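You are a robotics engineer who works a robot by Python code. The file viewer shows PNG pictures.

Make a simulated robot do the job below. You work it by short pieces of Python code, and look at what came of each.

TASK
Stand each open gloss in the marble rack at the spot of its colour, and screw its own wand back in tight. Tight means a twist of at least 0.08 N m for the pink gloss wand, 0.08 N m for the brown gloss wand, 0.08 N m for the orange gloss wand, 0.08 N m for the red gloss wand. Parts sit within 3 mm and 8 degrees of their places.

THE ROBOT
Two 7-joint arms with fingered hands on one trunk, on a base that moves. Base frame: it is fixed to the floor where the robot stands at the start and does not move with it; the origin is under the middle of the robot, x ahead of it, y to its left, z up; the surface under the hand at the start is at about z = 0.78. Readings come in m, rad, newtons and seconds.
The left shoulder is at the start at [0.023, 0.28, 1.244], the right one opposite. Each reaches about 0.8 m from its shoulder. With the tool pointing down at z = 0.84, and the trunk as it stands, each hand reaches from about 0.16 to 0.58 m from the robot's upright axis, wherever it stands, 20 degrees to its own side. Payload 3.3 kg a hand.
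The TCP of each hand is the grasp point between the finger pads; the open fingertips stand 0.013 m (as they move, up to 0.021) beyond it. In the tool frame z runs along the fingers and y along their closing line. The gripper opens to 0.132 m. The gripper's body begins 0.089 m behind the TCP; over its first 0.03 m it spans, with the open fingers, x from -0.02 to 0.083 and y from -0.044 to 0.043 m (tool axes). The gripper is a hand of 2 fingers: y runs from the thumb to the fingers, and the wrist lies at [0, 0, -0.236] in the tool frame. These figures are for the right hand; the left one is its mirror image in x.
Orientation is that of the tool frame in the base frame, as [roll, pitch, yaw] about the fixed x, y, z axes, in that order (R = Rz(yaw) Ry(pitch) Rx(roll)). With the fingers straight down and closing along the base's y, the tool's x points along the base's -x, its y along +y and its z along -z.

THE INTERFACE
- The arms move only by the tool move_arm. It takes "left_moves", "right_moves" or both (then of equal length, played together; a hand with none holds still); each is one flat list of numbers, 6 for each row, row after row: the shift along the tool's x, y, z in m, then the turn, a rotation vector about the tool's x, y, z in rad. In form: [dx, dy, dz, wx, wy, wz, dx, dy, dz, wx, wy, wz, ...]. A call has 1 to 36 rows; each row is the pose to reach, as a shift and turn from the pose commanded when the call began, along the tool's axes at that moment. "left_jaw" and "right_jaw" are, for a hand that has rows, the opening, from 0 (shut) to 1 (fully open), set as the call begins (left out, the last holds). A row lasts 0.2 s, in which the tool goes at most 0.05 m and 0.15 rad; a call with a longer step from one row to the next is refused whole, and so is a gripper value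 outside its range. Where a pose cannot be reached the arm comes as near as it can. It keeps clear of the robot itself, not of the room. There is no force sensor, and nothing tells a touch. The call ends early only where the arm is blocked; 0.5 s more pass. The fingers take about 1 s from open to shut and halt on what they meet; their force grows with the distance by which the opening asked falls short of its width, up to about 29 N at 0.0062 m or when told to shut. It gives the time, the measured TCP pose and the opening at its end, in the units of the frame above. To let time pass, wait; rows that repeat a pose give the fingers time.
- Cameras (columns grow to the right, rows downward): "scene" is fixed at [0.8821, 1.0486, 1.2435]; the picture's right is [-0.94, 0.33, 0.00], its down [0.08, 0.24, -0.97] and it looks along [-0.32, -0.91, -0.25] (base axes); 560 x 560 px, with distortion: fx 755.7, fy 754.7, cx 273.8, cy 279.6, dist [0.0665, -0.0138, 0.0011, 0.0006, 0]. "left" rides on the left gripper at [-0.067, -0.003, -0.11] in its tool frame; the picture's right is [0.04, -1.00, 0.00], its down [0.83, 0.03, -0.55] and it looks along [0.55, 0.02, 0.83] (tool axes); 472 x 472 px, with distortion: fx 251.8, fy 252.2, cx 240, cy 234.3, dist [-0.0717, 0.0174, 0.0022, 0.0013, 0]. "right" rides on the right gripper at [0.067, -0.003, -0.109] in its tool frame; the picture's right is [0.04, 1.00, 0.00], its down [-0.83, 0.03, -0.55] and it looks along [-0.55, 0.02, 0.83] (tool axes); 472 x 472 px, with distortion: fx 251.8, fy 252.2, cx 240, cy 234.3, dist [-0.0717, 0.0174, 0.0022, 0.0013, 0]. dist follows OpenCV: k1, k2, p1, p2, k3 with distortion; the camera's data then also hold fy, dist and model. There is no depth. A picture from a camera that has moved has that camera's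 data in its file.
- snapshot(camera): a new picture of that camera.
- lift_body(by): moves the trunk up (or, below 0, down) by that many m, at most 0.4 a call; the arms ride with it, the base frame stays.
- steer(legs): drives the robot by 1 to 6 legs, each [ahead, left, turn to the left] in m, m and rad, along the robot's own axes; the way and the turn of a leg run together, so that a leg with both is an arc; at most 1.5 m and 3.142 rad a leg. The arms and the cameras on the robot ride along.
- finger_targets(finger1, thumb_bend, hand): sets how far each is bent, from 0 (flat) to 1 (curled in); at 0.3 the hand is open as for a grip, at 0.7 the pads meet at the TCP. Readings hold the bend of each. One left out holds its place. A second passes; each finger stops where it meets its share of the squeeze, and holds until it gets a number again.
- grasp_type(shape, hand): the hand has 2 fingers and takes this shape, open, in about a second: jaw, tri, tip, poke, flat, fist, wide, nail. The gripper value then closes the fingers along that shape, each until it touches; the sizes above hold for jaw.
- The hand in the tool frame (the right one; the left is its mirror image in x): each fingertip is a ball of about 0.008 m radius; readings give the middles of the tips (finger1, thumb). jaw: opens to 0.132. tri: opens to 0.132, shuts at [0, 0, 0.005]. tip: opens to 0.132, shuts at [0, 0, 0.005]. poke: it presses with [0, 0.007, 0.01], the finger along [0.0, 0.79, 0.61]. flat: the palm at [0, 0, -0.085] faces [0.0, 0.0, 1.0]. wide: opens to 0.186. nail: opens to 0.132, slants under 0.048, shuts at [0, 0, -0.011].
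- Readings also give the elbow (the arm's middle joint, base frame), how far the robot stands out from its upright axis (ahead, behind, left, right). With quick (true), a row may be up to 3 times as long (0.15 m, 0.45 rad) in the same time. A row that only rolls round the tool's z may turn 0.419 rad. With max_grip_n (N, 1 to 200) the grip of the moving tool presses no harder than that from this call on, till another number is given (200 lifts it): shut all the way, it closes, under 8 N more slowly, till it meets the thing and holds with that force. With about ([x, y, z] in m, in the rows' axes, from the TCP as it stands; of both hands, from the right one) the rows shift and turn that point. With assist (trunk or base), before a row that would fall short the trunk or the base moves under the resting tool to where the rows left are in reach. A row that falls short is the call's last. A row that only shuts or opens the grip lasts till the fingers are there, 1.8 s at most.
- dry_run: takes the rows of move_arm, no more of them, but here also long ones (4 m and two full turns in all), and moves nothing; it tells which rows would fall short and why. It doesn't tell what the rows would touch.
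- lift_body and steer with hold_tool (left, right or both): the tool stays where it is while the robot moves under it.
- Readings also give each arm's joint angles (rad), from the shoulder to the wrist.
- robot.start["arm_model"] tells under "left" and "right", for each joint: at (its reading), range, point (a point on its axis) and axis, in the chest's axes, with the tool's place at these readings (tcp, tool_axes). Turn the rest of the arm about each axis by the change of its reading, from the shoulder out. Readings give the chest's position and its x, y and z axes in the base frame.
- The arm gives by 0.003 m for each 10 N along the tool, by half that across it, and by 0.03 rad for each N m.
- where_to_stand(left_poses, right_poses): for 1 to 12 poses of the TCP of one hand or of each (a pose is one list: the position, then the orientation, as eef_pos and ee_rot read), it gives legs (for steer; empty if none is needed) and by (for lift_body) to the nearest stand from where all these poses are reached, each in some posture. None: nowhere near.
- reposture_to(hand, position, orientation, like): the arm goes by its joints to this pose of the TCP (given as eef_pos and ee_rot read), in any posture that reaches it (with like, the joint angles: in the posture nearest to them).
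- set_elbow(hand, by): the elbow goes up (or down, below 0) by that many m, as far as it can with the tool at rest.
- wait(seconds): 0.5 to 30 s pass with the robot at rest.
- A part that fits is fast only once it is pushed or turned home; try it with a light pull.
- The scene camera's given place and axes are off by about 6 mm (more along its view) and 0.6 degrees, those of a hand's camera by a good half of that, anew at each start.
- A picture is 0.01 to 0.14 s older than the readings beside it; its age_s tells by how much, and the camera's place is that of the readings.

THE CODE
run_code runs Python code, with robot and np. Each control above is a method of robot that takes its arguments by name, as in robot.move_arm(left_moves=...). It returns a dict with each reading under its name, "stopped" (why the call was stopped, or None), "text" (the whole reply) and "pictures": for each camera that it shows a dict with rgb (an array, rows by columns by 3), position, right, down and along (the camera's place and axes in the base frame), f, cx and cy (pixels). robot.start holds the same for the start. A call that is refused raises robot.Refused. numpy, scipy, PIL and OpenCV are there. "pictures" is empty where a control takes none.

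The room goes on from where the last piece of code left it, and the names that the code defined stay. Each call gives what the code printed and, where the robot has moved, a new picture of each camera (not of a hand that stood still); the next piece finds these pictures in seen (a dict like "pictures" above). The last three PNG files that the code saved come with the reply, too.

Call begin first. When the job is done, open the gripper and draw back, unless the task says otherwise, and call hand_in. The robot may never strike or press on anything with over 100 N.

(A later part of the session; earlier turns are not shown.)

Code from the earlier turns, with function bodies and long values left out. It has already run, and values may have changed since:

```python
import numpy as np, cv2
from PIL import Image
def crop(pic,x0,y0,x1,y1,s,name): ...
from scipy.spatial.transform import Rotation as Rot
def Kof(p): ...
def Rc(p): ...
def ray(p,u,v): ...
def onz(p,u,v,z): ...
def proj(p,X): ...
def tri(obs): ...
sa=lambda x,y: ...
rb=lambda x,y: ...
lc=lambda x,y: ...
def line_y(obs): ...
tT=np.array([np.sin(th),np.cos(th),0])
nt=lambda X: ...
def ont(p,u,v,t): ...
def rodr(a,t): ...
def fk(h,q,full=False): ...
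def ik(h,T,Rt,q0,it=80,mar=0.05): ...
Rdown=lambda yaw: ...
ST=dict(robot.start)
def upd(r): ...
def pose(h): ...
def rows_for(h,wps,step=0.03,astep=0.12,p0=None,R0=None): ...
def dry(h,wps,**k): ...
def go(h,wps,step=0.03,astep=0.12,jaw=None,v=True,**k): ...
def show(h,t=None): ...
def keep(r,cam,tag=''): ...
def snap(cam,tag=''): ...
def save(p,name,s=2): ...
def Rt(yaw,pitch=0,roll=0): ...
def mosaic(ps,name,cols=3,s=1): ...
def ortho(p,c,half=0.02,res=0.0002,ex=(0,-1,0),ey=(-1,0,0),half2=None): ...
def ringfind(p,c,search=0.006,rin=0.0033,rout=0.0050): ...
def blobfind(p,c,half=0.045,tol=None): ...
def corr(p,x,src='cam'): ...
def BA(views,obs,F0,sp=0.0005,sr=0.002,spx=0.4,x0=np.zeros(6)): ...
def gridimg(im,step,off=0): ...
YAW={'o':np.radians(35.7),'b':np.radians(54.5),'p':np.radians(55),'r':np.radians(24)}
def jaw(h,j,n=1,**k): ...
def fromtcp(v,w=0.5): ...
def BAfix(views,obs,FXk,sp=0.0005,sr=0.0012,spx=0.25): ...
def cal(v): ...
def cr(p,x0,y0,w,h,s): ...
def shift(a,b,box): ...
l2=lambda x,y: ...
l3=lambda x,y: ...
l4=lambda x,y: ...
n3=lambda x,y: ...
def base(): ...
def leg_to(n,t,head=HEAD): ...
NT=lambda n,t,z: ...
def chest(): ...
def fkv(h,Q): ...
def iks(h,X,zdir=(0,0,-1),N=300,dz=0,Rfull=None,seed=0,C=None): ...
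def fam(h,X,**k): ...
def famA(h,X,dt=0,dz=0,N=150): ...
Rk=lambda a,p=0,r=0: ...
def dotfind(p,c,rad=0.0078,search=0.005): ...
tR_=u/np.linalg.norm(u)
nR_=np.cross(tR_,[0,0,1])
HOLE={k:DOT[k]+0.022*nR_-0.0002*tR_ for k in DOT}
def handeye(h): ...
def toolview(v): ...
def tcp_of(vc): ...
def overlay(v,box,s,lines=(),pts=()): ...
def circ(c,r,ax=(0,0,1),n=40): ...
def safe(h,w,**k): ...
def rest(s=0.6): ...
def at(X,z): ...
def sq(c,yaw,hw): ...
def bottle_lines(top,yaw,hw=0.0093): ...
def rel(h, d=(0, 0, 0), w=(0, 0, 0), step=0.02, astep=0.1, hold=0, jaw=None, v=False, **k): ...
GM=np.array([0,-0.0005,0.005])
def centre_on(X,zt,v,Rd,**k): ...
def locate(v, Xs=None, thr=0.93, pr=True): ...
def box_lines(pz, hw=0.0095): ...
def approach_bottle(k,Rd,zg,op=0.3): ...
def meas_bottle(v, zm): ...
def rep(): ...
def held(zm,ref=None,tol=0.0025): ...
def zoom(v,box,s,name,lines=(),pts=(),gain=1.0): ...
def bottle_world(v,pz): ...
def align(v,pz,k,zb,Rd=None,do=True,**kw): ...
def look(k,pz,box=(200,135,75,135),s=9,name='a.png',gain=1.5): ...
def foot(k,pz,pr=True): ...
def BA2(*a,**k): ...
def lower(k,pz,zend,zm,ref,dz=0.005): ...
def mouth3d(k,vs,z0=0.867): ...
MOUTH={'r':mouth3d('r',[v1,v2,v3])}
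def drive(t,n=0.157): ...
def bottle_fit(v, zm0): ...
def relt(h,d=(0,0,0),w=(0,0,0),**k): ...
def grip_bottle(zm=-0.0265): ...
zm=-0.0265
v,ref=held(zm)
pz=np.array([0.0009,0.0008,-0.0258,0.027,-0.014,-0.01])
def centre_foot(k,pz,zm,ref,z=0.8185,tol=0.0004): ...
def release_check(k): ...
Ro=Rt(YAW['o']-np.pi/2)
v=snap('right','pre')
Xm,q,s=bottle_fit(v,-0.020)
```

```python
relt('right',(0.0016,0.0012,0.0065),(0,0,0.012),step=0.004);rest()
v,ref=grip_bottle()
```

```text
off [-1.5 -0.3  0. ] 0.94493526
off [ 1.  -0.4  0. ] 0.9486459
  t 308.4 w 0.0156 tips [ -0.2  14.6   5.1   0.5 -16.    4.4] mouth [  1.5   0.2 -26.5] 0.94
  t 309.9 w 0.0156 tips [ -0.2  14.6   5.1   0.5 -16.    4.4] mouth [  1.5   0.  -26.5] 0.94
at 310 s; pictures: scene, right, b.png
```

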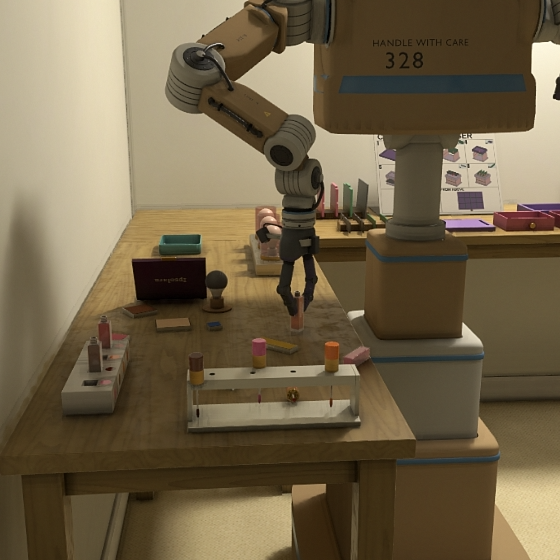

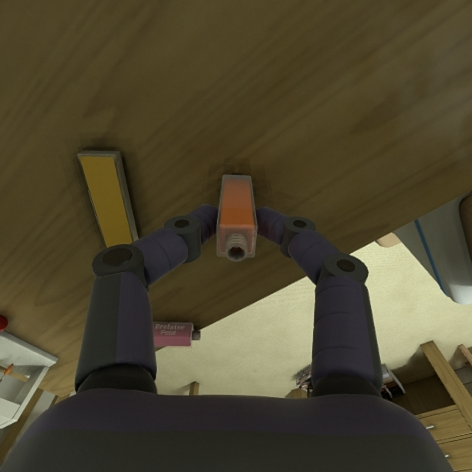

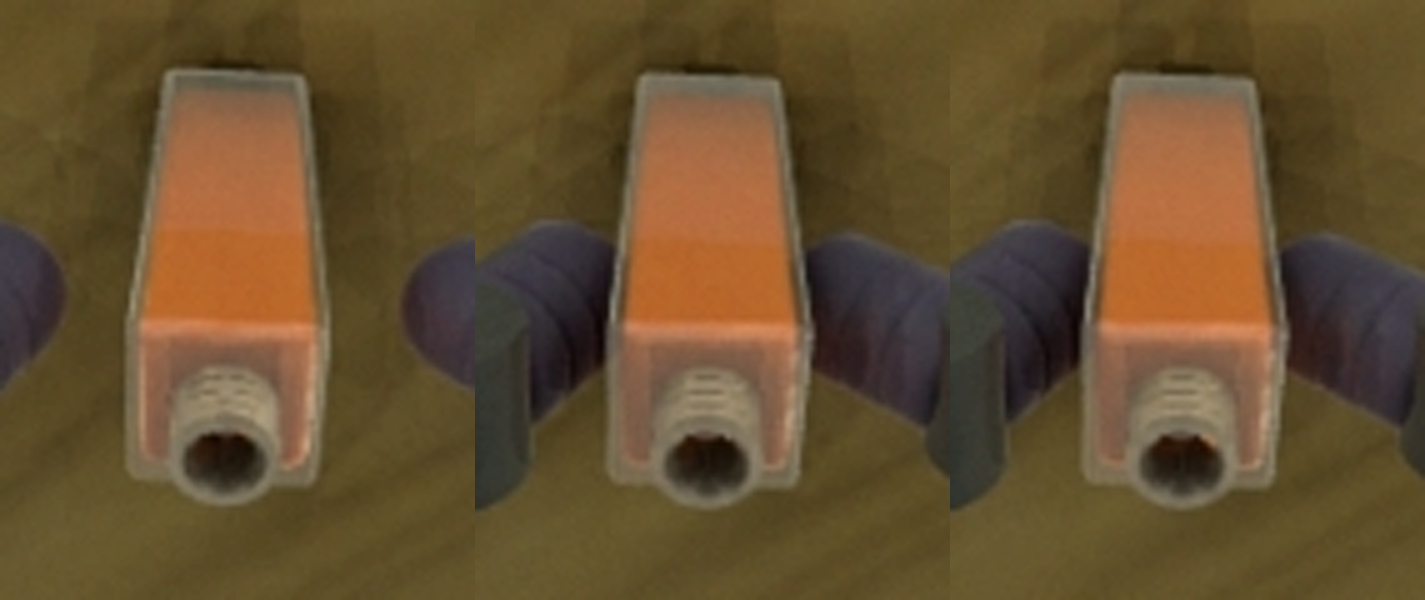

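```python
rel('right',(0,0,0.022),step=0.006);held(zm,ref)
safe('right',[(NT(.52,-.03,.855),Rk(-90))],step=0.008,astep=0.06);held(zm,ref)
drive(-0.178);held(zm,ref)
for w in [(NT(.60,.13,.857),Rk(-90)),(NT(.685,.137,.877),Rk(-90)),(at(HOLE['o'],.875),Rk(-90))]:
    safe('right',[w],step=0.008,astep=0.06);held(zm,ref)
rest();v,ref=held(zm)
pz=np.array([0.0009,ref[1],-0.0258,(ref[1]+0.0010)/0.075,-0.003,0])
v=look('o',pz);align(v,pz,'o',0.82,do=False)
```

```text
t 311.0 w 0.0156 tips [ -0.2  14.6   5.1   0.5 -16.    4.4] mouth [  1.5   0.2 -26.5] 0.94
right [ 0.4921 -0.17    0.8538] [ 3.14  -0.004 -1.839] w 0.0156 q [ 1.12  0.97 -1.77  1.78 -1.05 -0.36  0.74]  perr(mm) [-0.7 -1.3 -1.2] rerr [-0.003  0.003 -0.003]
  t 314.5 w 0.0156 tips [ -0.2  14.6   5.1   0.5 -16.    4.4] mouth [  1.6   0.  -26.5] 0.94
base [ 0.1618 -0.1743  0.    ] [ 0.109  -0.2114  1.305 ]
  t 317.2 w 0.0156 tips [ -0.2  14.6   5.1   0.5 -16.    4.4] mouth [  1.8   0.  -26.5] 0.94
right [ 0.6132 -0.0379  0.8577] [ 3.138 -0.002 -1.833] w 0.0156 q [ 1.13  1.13 -1.76  1.64 -0.99 -0.22  0.46]  perr(mm) [ 0.3 -1.8  0.7] rerr [-0.001  0.004  0.003]
  t 319.8 w 0.0156 tips [ -0.2  14.6   5.1   0.5 -16.    4.4] mouth [  1.8   0.  -26.5] 0.94
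right [ 0.6972 -0.0513  0.8744] [-3.137  0.007 -1.845] w 0.0156 q [ 1.16  1.22 -1.74  1.42 -1.   -0.07  0.21]  perr(mm) [ 0.6  1.  -2.6] rerr [ 0.006 -0.006 -0.009]
  t 322.5 w 0.0156 tips [ -0.2  14.6   5.1   0.5 -16.    4.4] mouth [  1.8   0.  -26.5] 0.94
right [ 0.77   -0.0737  0.8794] [-3.138 -0.004 -1.834] w 0.0156 q [ 1.17  1.19 -1.76  1.06 -1.    0.13 -0.08]  perr(mm) [ 0.6 -1.1  4.4] rerr [-0.005 -0.002  0.002]
  t 325.0 w 0.0156 tips [ -0.2  14.6   5.1   0.5 -16.    4.4] mouth [  1.8   0.2 -26.5] 0.94
  t 325.6 w 0.0156 tips [ -0.2  14.6   5.1   0.5 -16.    4.4] mouth [  1.8   0.2 -26.5] 0.94
spots ['r', 'o', 'p'] corr [ 0.5  0.1  1.4 -0.1 -0.2  0.4]
foot off (n,t) mm [ 1.87 -1.05] foot z 0.8283 tilt [-0.007 -0.018  0.002]
at 326 s; pictures: scene, right, left, a.png
```

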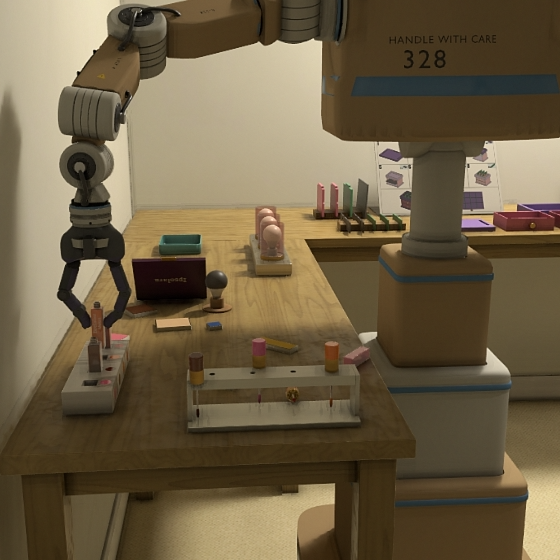

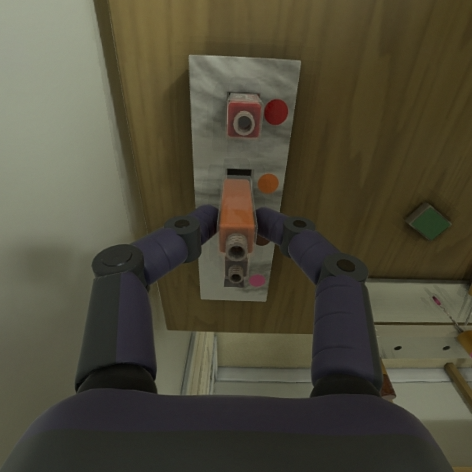

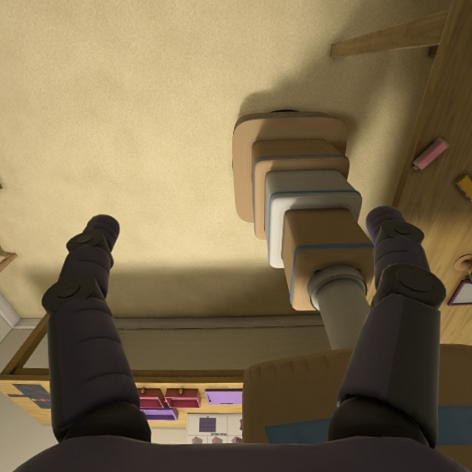

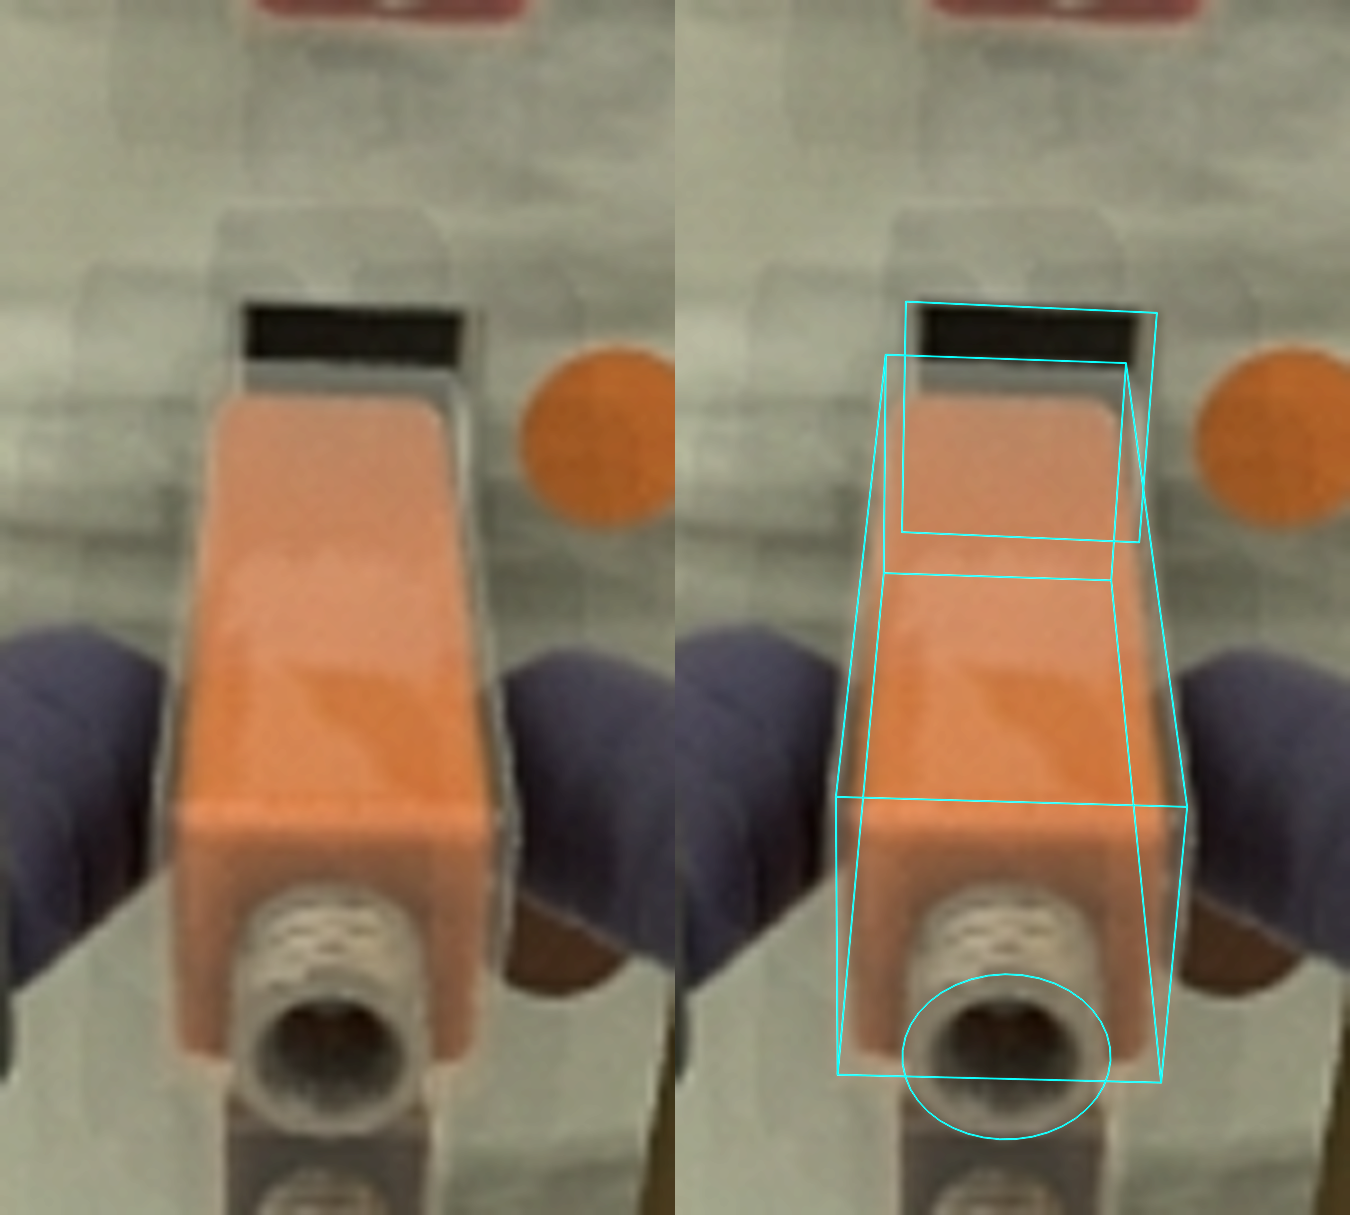

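```python
pz[4]=-0.011;pz[0]=0.0011
align(v,pz,'o',0.8195,step=0.004);rest()
centre_foot('o',pz,zm,ref)
v=look('o',pz,name='b.png')
rel('right',-0.0003*nR_-0.0003*tR_+[0,0,-0.005],step=0.0015);rest(0.5)
v,b,e=foot('o',pz);held(zm);v=look('o',pz)
```

```text
foot off (n,t) mm [ 1.86 -0.65] foot z 0.8283 tilt [ 0.001 -0.02   0.002]
  foot off (n,t) mm [-1.2  -0.84] z 0.8194 tilt [0.005 0.001 0.002] q [ 1.143  1.168 -1.768  1.012 -0.976  0.171 -0.093]
  foot off (n,t) mm [-0.91  0.44] z 0.8184 tilt [ 0.005 -0.     0.002] q [ 1.141  1.159 -1.77   0.998 -0.974  0.176 -0.096]
  foot off (n,t) mm [-0.92  0.5 ] z 0.8184 tilt [ 0.005 -0.     0.002] q [ 1.141  1.159 -1.77   0.998 -0.974  0.176 -0.096]
  foot off (n,t) mm [-0.58  0.28] z 0.8193 tilt [0.005 0.    0.002] q [ 1.143  1.162 -1.77   1.    -0.977  0.176 -0.096]
  foot off (n,t) mm [-0.3 -0.7] z 0.8176 tilt [0.005 0.    0.002] q [ 1.138  1.162 -1.77   0.998 -0.97   0.176 -0.096]
  foot off (n,t) mm [-0.03 -0.33] z 0.8185 tilt [0.005 0.    0.002] q [ 1.14   1.162 -1.77   0.998 -0.974  0.176 -0.098]
spots ['r', 'o', 'p'] corr [-0.3 -1.1  0.3 -0.1  0.5 -0.8]
  foot off (n,t) mm [0.55 0.14] z 0.8140 tilt [ 0.005 -0.001  0.003] q [ 1.127  1.148 -1.772  0.974 -0.962  0.187 -0.103]
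  t 334.5 w 0.0156 tips [ -0.2  14.6   5.1   0.5 -16.    4.4] mouth [  1.8   0.2 -26.5] 0.94
spots ['r', 'o', 'p'] corr [ 0.5 -0.3  0.5 -0.2  0.5 -0.8]
at 335 s; pictures: scene, right, b.png, a.png
```

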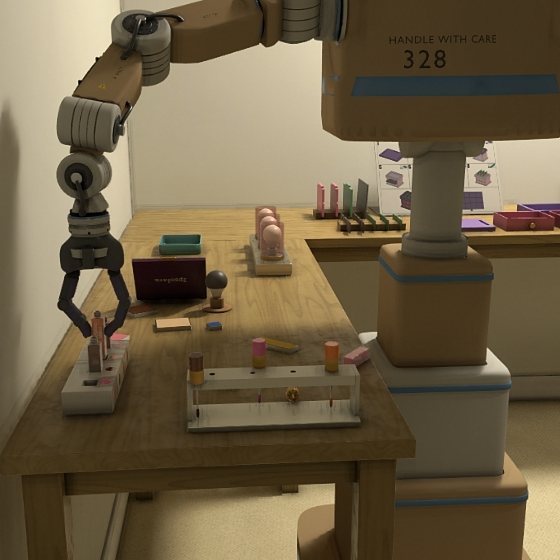

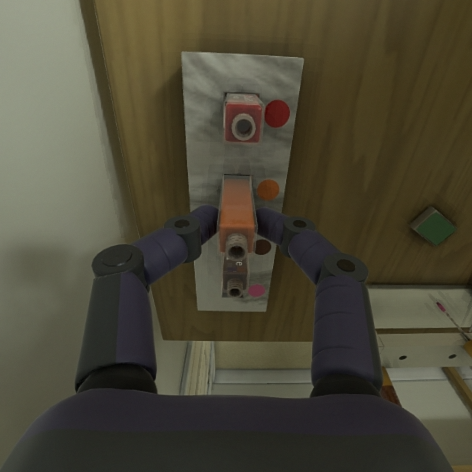

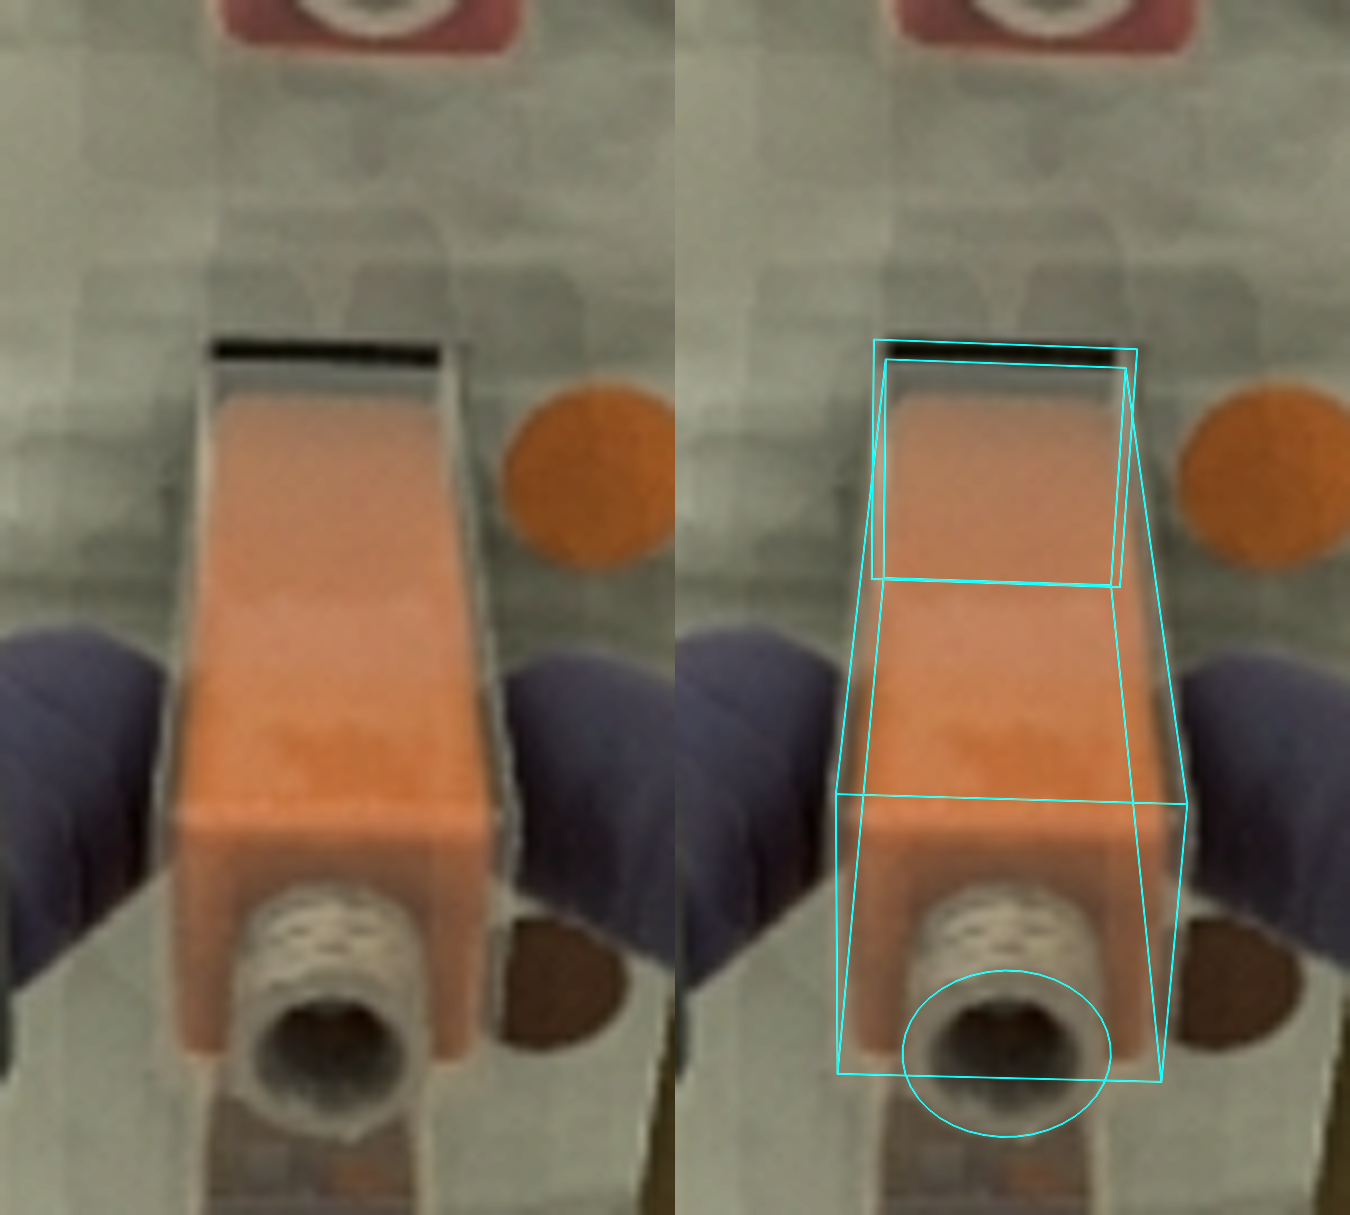

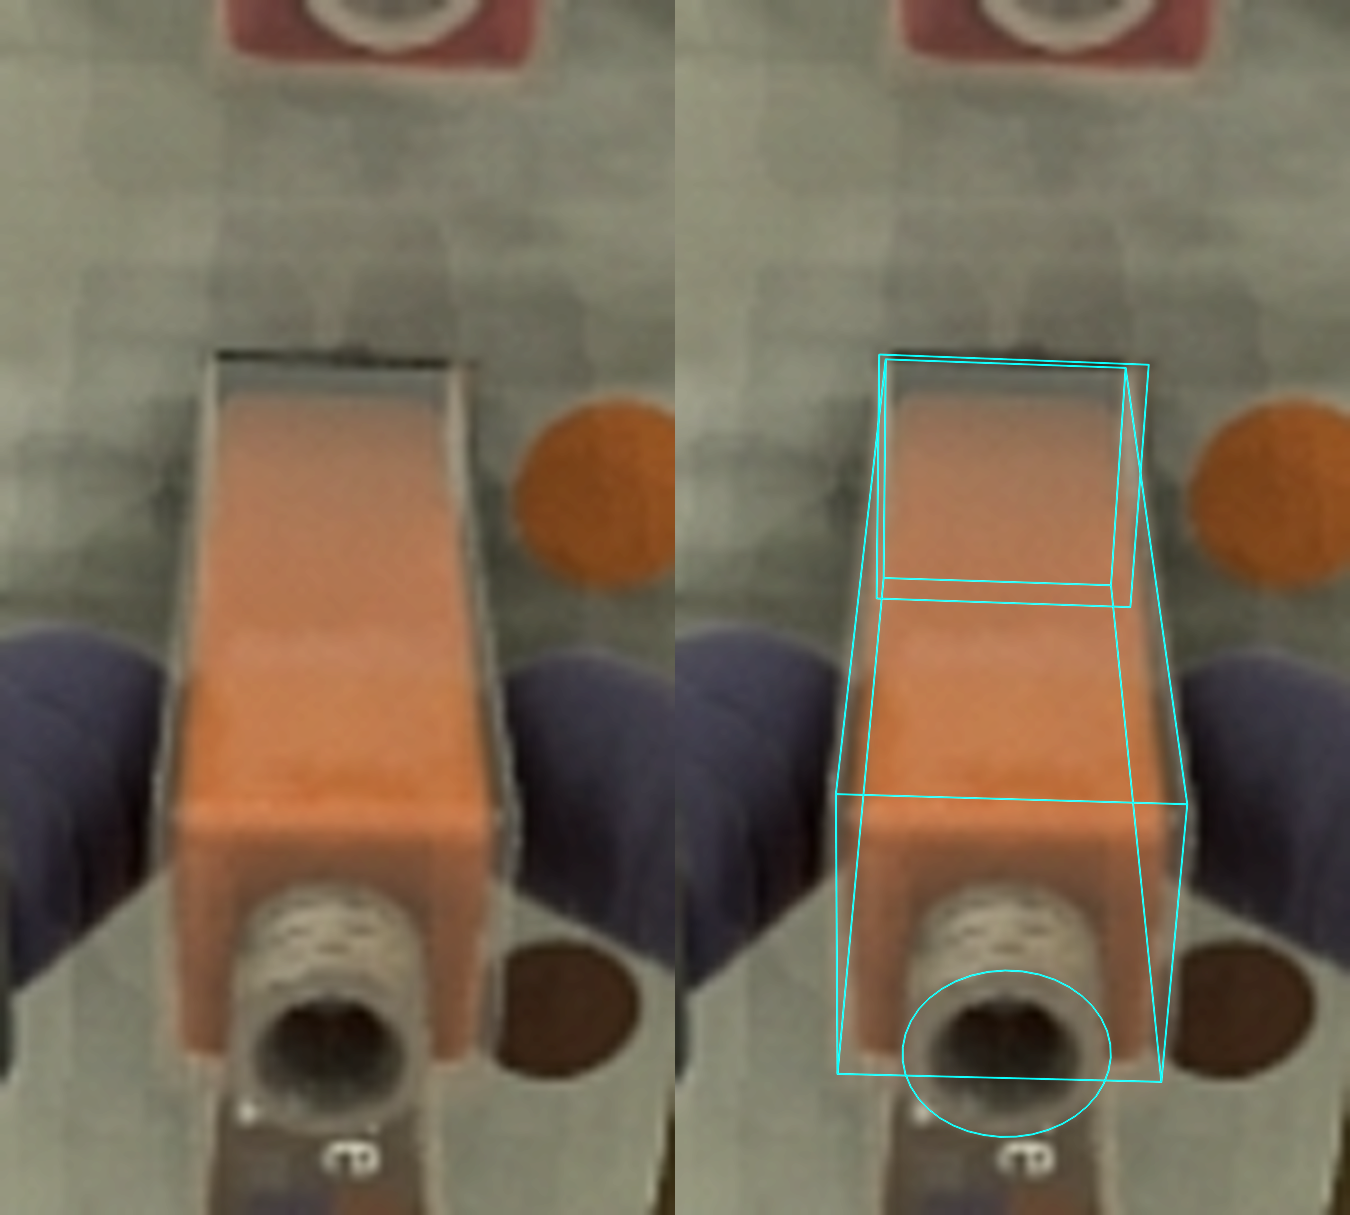

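```python
lower('o',pz,0.7915,zm,ref)
release_check('o')
def Rax(z,x):
    z=np.array(z,float);z/=np.linalg.norm(z);x=np.array(x,float);x-=z*(x@z);x/=np.linalg.norm(x);return np.array([x,np.cross(z,x),z]).T
Z=np.array([0,0,1.])
PB0=NT(.3735,.123,.7895);PS0=NT(.335,.0725,.7895);uP=(PS0-PB0)/np.linalg.norm(PS0-PB0)
Gp=PB0+uP*0.042
def best(X,R,dt=0,dz=0,N=200):
    Q,mar,el=iks('right',np.array(X)-dt*tT,Rfull=R,dz=dz,N=N);out=[]
    for i in np.argsort(-mar):
        if all(np.abs(Q[i]-Q[j]).max()>1.2 for j in out): out.append(i)
    return ' | '.join('%s %.2f'%(np.round(Q[i],2),mar[i]) for i in out[:2]) or 'none'
tb=nt(np.r_[base()[:2],0])[1]
for phi in [30,45]:
  a=np.radians(phi);zt=-uP*np.sin(a)-Z*np.cos(a)
  for side,xx in [('cam up',Z-0*uP),('cam low',-Z)]:
    for t in [-0.25,-0.35,-0.45]:
        print(phi,side,t,best(Gp,Rax(zt,xx),t-tb))
```

```text
foot off (n,t) mm [0.55 0.12] z 0.8140 tilt [ 0.005 -0.001  0.003] q [ 1.127  1.148 -1.772  0.974 -0.962  0.187 -0.103]
   mouth [  1.8   0.2 -26.5] 0.0156
  foot off (n,t) mm [-0.21  0.57] z 0.8092 tilt [0.005 0.    0.002] q [ 1.114  1.134 -1.772  0.956 -0.949  0.192 -0.101]
   mouth [  2.    0.2 -26.5] 0.0156
  foot off (n,t) mm [ 0.1  -0.84] z 0.8036 tilt [ 0.005 -0.001  0.003] q [ 1.096  1.127 -1.772  0.942 -0.932  0.199 -0.103]
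   mouth [  3.4   0.2 -26.5] 0.0156
  foot off (n,t) mm [ 0.09 -0.23] z 0.7979 tilt [-0.003  0.005  0.003] q [ 1.086  1.093 -1.782  0.887 -0.932  0.223 -0.113]
   mouth [  2.8   0.2 -26.5] 0.0156
  foot off (n,t) mm [-0.74  0.22] z 0.7941 tilt [-0.003  0.004  0.003] q [ 1.075  1.082 -1.782  0.873 -0.923  0.229 -0.113]
   mouth [  2.4   0.4 -26.5] 0.0156
  foot off (n,t) mm [0.89 0.15] z 0.7915 tilt [-0.003  0.003  0.003] q [ 1.068  1.07  -1.785  0.846 -0.916  0.243 -0.12 ]
   mouth [  2.4   0.2 -26.5] 0.0153
spots ['r', 'b', 'p'] corr [ 0.3 -1.   0.6 -0.1  0.9 -1.8]
spots ['r', 'o', 'b', 'p'] corr [ 0.6 -0.4  0.3 -0.1 -0.1  0.2]
right [ 0.7694 -0.0714  0.9018] [-3.14   0.002 -3.056] w 0.0337 q [ 1.13  1.25 -1.57  1.12 -1.13  0.05  1.11]  perr(mm) [ 0.5  0.6 -0.2] rerr [-0.001 -0.002  0.002]
spots ['o', 'b', 'p'] corr [ 0.3 -0.5  0.2 -0.  -0.4  0.8]
  ring 0.94  ring 0.92  ring 0.90 mouth [ 0.7693 -0.0723  0.8657] off hole (n,t) mm [-0.15  0.25] [0.0001, 0.0002, 0.0002]
30 cam up -0.25 [ 0.56  0.28 -1.34  1.42 -0.9  -1.43 -1.92] 0.56 | [ 0.3   0.2  -1.38  1.4   1.01 -1.41  2.57] 0.43
30 cam up -0.35 [ 0.67  0.18 -1.27  1.08 -0.55 -1.23 -2.41] 0.58 | [ 0.38  0.03 -0.97  1.07  0.6  -1.22  2.59] 0.42
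30 cam up -0.45 none
30 cam low -0.25 [ 0.54  0.29 -1.33  1.43 -0.86 -1.44  1.18] 0.56 | [ 0.35  0.26 -1.42  1.45  0.8  -1.45 -0.33] 0.55
30 cam low -0.35 [ 0.61  0.19 -1.2   1.11 -0.37 -1.27  0.53] 0.59 | [ 1.07 -0.03 -2.09  0.93 -0.97 -0.65  1.74] 0.37
30 cam low -0.45 none
45 cam up -0.25 [ 0.65  0.09 -1.68  1.2  -1.04 -1.55 -1.49] 0.42 | [ 0.6   0.21 -1.87  1.36  0.23 -1.61 -2.56] 0.40
45 cam up -0.35 [ 0.68  0.11 -1.62  1.01 -0.1  -1.35 -2.5 ] 0.51 | [ 0.42 -0.06 -1.29  0.81  0.88 -1.09  2.67] 0.33
45 cam up -0.45 none
45 cam low -0.25 [ 0.64  0.1  -1.67  1.21 -1.01 -1.56  1.62] 0.45 | [ 0.56  0.16 -1.95  1.28  0.8  -1.59  0.12] 0.42
45 cam low -0.35 [ 0.63  0.11 -1.6   1.01  0.11 -1.35  0.44] 0.51 | [ 0.9  -0.12 -2.03  0.77 -0.94 -1.01  1.67] 0.28
45 cam low -0.45 none
at 348 s; pictures: scene, right
```

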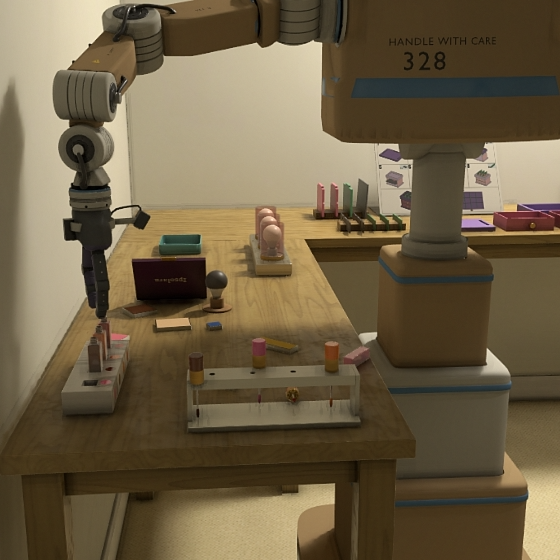

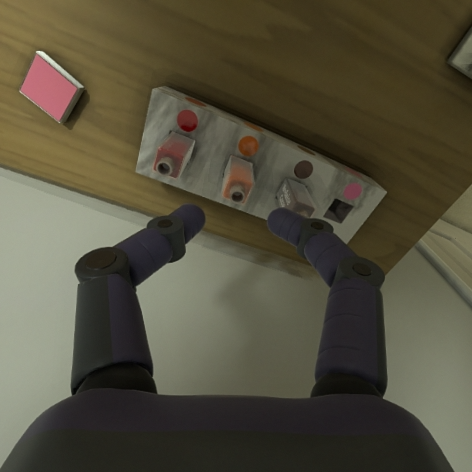

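```python
safe('right',[(NT(.74,.14,.95),Rk(-90)),(NT(.52,.16,.95),Rk(-10))],jaw=0.3)
drive(-0.30)
angP=np.degrees(np.arctan2(-uP@tR_,-uP@nR_));print(angP)
Rg=Rk(angP,np.pi/4)
w=[(NT(.42,.09,.92),Rk(35,0.3)),(Gp+[0,0,.07],Rg)]
print(dry('right',w+[(Gp+[0,0,.004],Rg),(Gp+[0,0,.06],Rg),(NT(.50,.10,.86),Rg),(None,Rg@rodr(Z,1.5)),(None,Rg@rodr(Z,3.0)),(NT(.50,.10,.826),Rg@rodr(Z,np.pi))]))
safe('right',w);rest()
v=cal(snap('right','lying'))
pe=np.cross(Z,uP)
Image.fromarray(np.clip(gridimg(ortho(v,Gp+[0,0,.0095],0.05,0.0001,uP,-pe,half2=0.025)[0]*1.5,50),0,255).astype(np.uint8)).save('a.png')
```

```text
right [0.5438 0.0147 0.9479] [-3.139  0.002 -0.442] w 0.0387 q [ 1.43  1.   -1.76  1.89 -1.3  -0.17 -0.51]  perr(mm) [-0.1  0.4 -2.1] rerr [ 0.003  0.001 -0.002]
base [ 0.1527 -0.3003  0.    ] [ 0.0663 -0.3303  1.31  ]
52.282800106187466
every row is in reach
right fingertips at the last pose, as now bent (base frame): [[0.495, -0.015, 0.823], [0.529, -0.06, 0.824]]
right [ 0.3579 -0.0087  0.8606] [ 3.137 -0.783  0.652] w 0.0387 q [ 1.21 -0.25 -2.42  1.37 -1.48 -0.7  -0.47]  perr(mm) [-1.4 -1.4  1.1] rerr [-0.004 -0.     0.002]
at 360 s; pictures: scene, right, left, a.png
```

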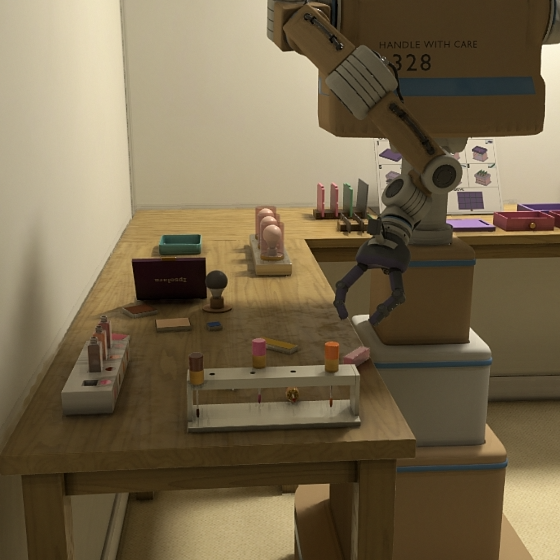

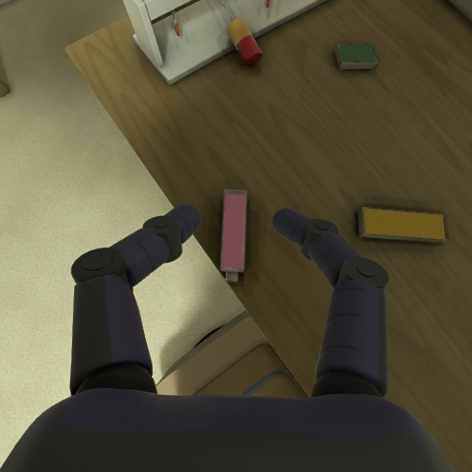

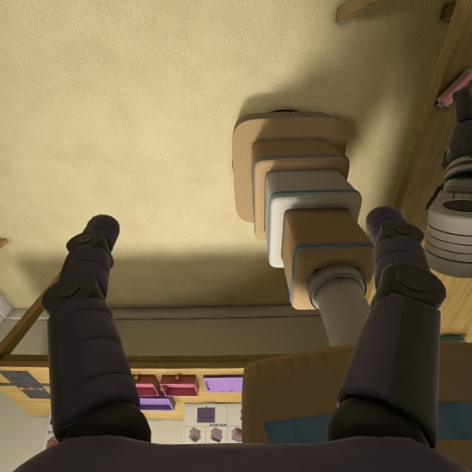

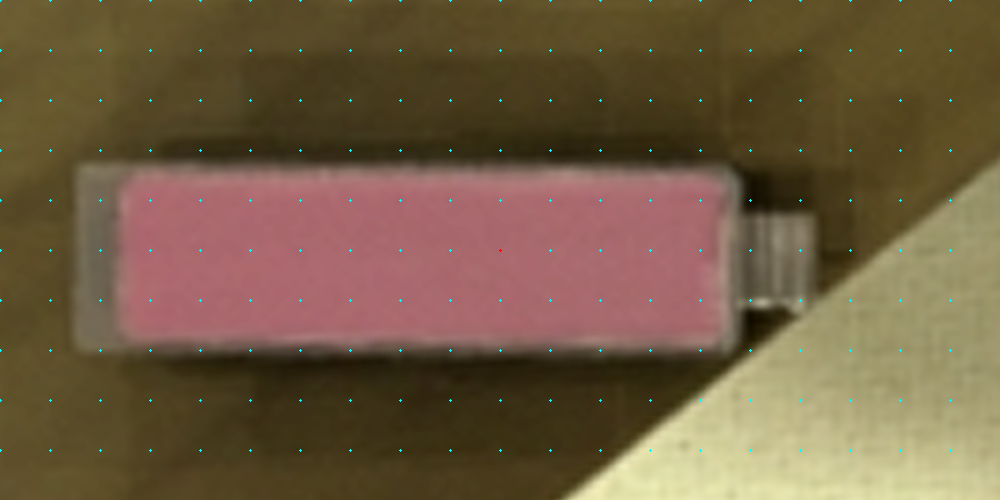

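```python
Gp2=Gp-0.0008*pe-0.006*uP;Gp2[2]=0.7905
def to_grip(G,Rd,v,dz=0,turn=True,**k):
    T,R=tcp_of(v);tgt=G+[0,0,dz]-Rd@GM;w=Rot.from_matrix(Rd@R.T).as_rotvec() if turn else np.zeros(3)
    print('shift',np.round((tgt-T)*1e3,1),np.round(w,3));rel('right',tgt-T,w,**k)
to_grip(Gp2,Rg,v,0.02,step=0.01,jaw=0.26);rest()
v=cal(snap('right','lying'));im1=ortho(v,at(Gp2,0.799),0.05,0.0001,uP,-pe,half2=0.025)[0]
to_grip(Gp2,Rg,v,0.003,turn=False,step=0.005);rest()
v=cal(snap('right','lying'));im2=ortho(v,at(Gp2,0.799),0.05,0.0001,uP,-pe,half2=0.025)[0]
T,R=tcp_of(v);print((T+R@GM-Gp2)@np.array([uP,pe,Z]).T)
Image.fromarray(np.clip(np.vstack([gridimg(im1*1.5,50),gridimg(im2*1.5,50)]),0,255).astype(np.uint8)).save('a.png')
```

```text
shift [  2.6   3.  -46.3] [ 0.003  0.    -0.001]
shift [ -0.6  -1.  -15.8] [0. 0. 0.]
[-0.001  -0.0006  0.0037]
at 364 s; pictures: scene, right, a.png
```

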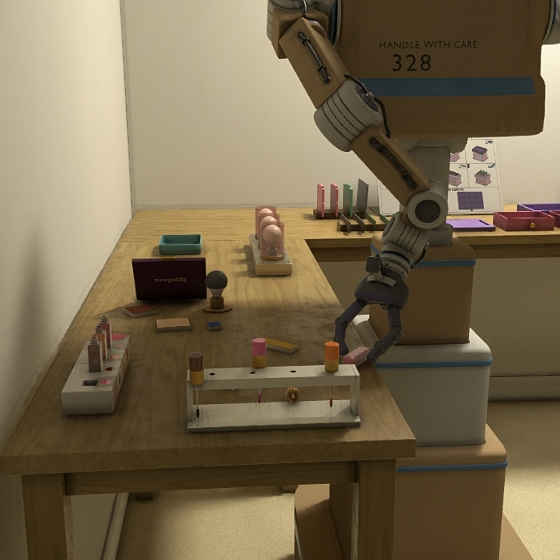

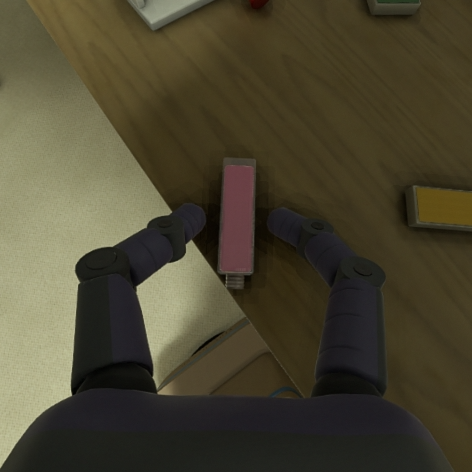

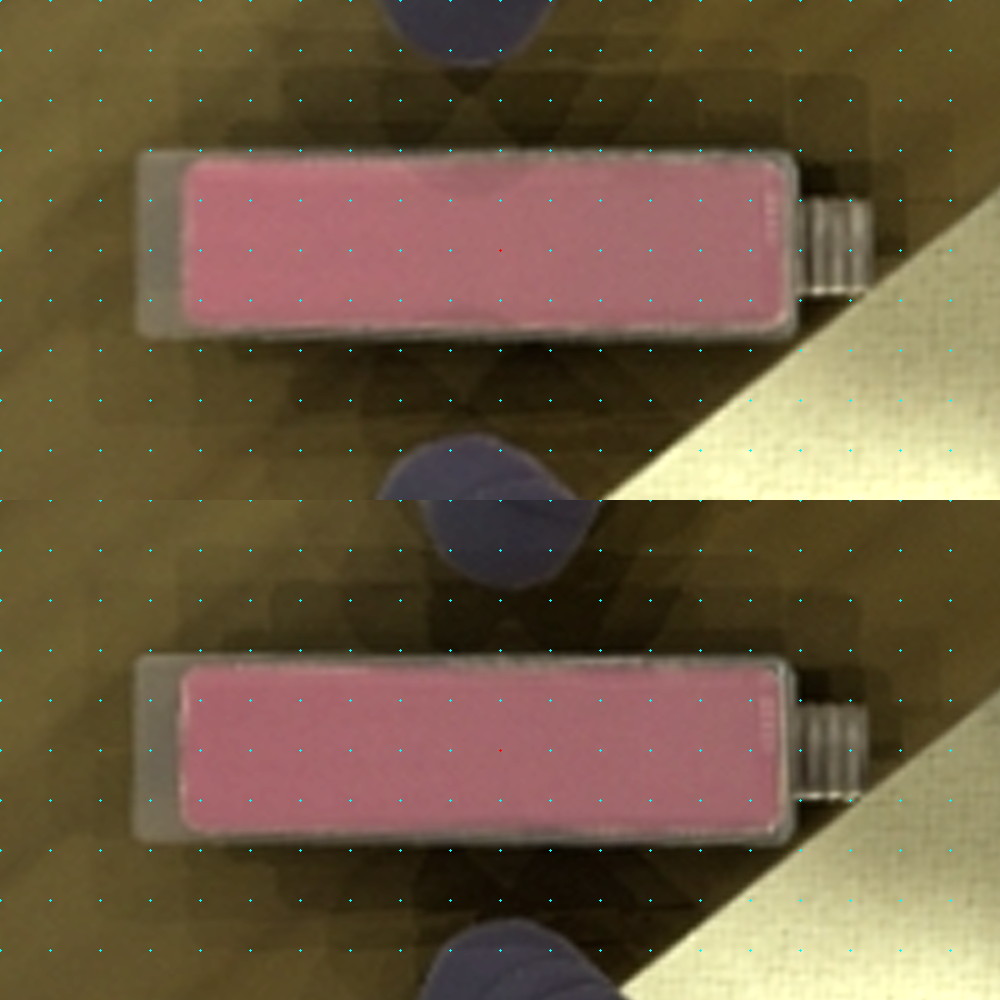

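```python
rel('right',0.0004*pe+[0,0,-0.0042],step=0.002);rest()
vs=[snap('right')];T,R=tcp_of(cal(vs[0]));print((T+R@GM-Gp2)@np.array([uP,pe,Z]).T)
jaw('right',0.2);rest(0.5);jaw('right',0.0,max_grip_n=6);rest();vs.append(snap('right'));print(ST['right_gripper_width'],ST['right_fingertips'])
rel('right',(0,0,0.004),step=0.002);rest(2);vs.append(snap('right'));print(ST['right_gripper_width'],ST['right_fingertips'])
def strip(vs,box,s,name,gain=1.4): Image.fromarray(np.clip(np.hstack([cr(v,*box,s) for v in vs])*gain,0,255).astype(np.uint8)).save(name)
strip(vs,(190,145,95,160),5,'a.png')
```

```text
[-0.0004  0.0003  0.0002]
0.012 [[-0.0007, 0.015, 0.0065], [-0.0006, -0.016, 0.0048]]
0.0132 [[-0.0007, 0.015, 0.0065], [-0.0006, -0.016, 0.0048]]
at 372 s; pictures: scene, right, a.png
```

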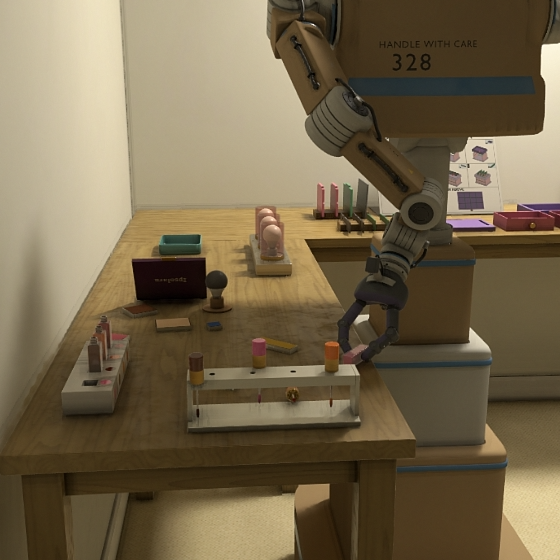

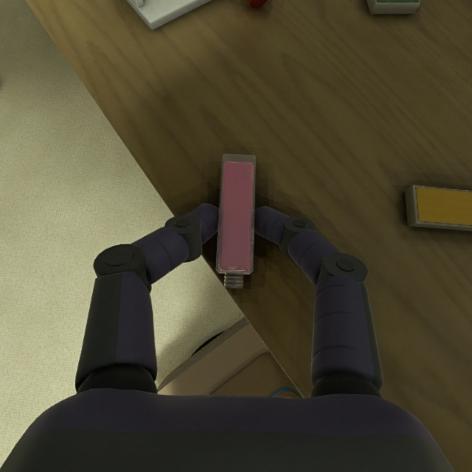

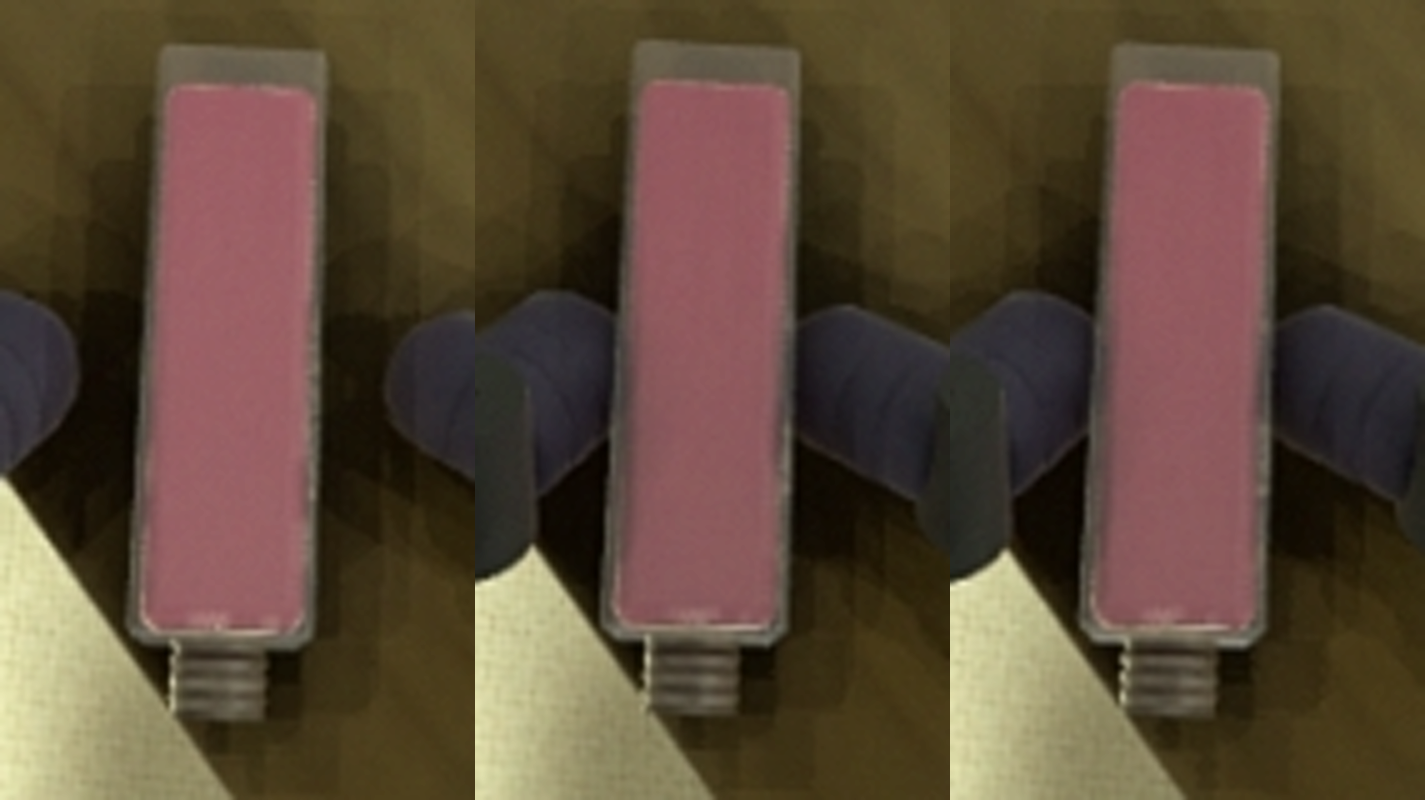

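```python
vs=[vs[-1]]
def chk():
    v=snap('right');vs.append(v)
    a=np.asarray(v['rgb']).astype(float)[170:260,230:245].reshape(-1,3).mean(0)
    print('  t',ST['time_s'],'w',ST['right_gripper_width'],np.round(np.ravel(ST['right_fingertips'])*1e3,1),np.round(a));assert ST['right_gripper_width']>0.009
rel('right',(0,0,0.010),step=0.005)
safe('right',[(NT(.42,.12,.808),None)],step=0.008);chk()
safe('right',[(NT(.48,.125,.81),None),(NT(.48,.125,.848),None)],step=0.008);chk()
p,R=pose('right')
safe('right',[(None,Rg@rodr(Z,np.pi/2))],astep=0.1);chk()
safe('right',[(p,Rg@rodr(Z,np.pi))],astep=0.1);rest();chk()
strip(vs,(200,145,72,160),4,'a.png')
s=snap('scene');Image.fromarray(cr(s,230,280,120,100,8)).save('b.png')
```

```text
right [0.438  0.0017 0.8097] [ 3.141 -0.791  0.649] w 0.0132 q [ 1.06  0.08 -2.24  1.23 -1.15 -1.   -1.02]  perr(mm) [ 1.2 -0.9  1.7]
  t 374.6 w 0.0132 [  0.1  15.2   5.3  -0.6 -16.    4.8] [113.  69.  73.]
right [ 0.4946 -0.0106  0.8466] [-3.136 -0.785  0.643] w 0.0132 q [ 1.15  0.35 -2.15  1.5  -1.16 -1.1  -1.09]  perr(mm) [-1.3 -1.9 -1.4]
  t 378.3 w 0.0132 [  0.1  15.2   5.3  -0.6 -16.    4.8] [106.  64.  68.]
right [ 0.4956 -0.0088  0.8464] [-2.357 -0.003 -0.922] w 0.013 q [ 0.86  0.57 -1.65  1.56 -0.84 -1.36 -0.24]  rerr [-0.003 -0.001  0.002]
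  t 381.9 w 0.013 [  0.1  15.2   5.3   0.3 -17.5   4.6] [131.  87.  88.]
right [ 0.495  -0.0102  0.8473] [-3.138  0.788 -2.492] w 0.013 q [ 0.69  0.66 -1.57  1.64 -0.08 -1.43  0.57]  perr(mm) [0.4 0.4 0.7] rerr [-0.    -0.004 -0.   ]
  t 386.8 w 0.0129 [  0.1  15.2   5.3  -0.7 -16.2   4. ] [119.  71.  70.]
at 387 s; pictures: scene, right, a.png, b.png
```

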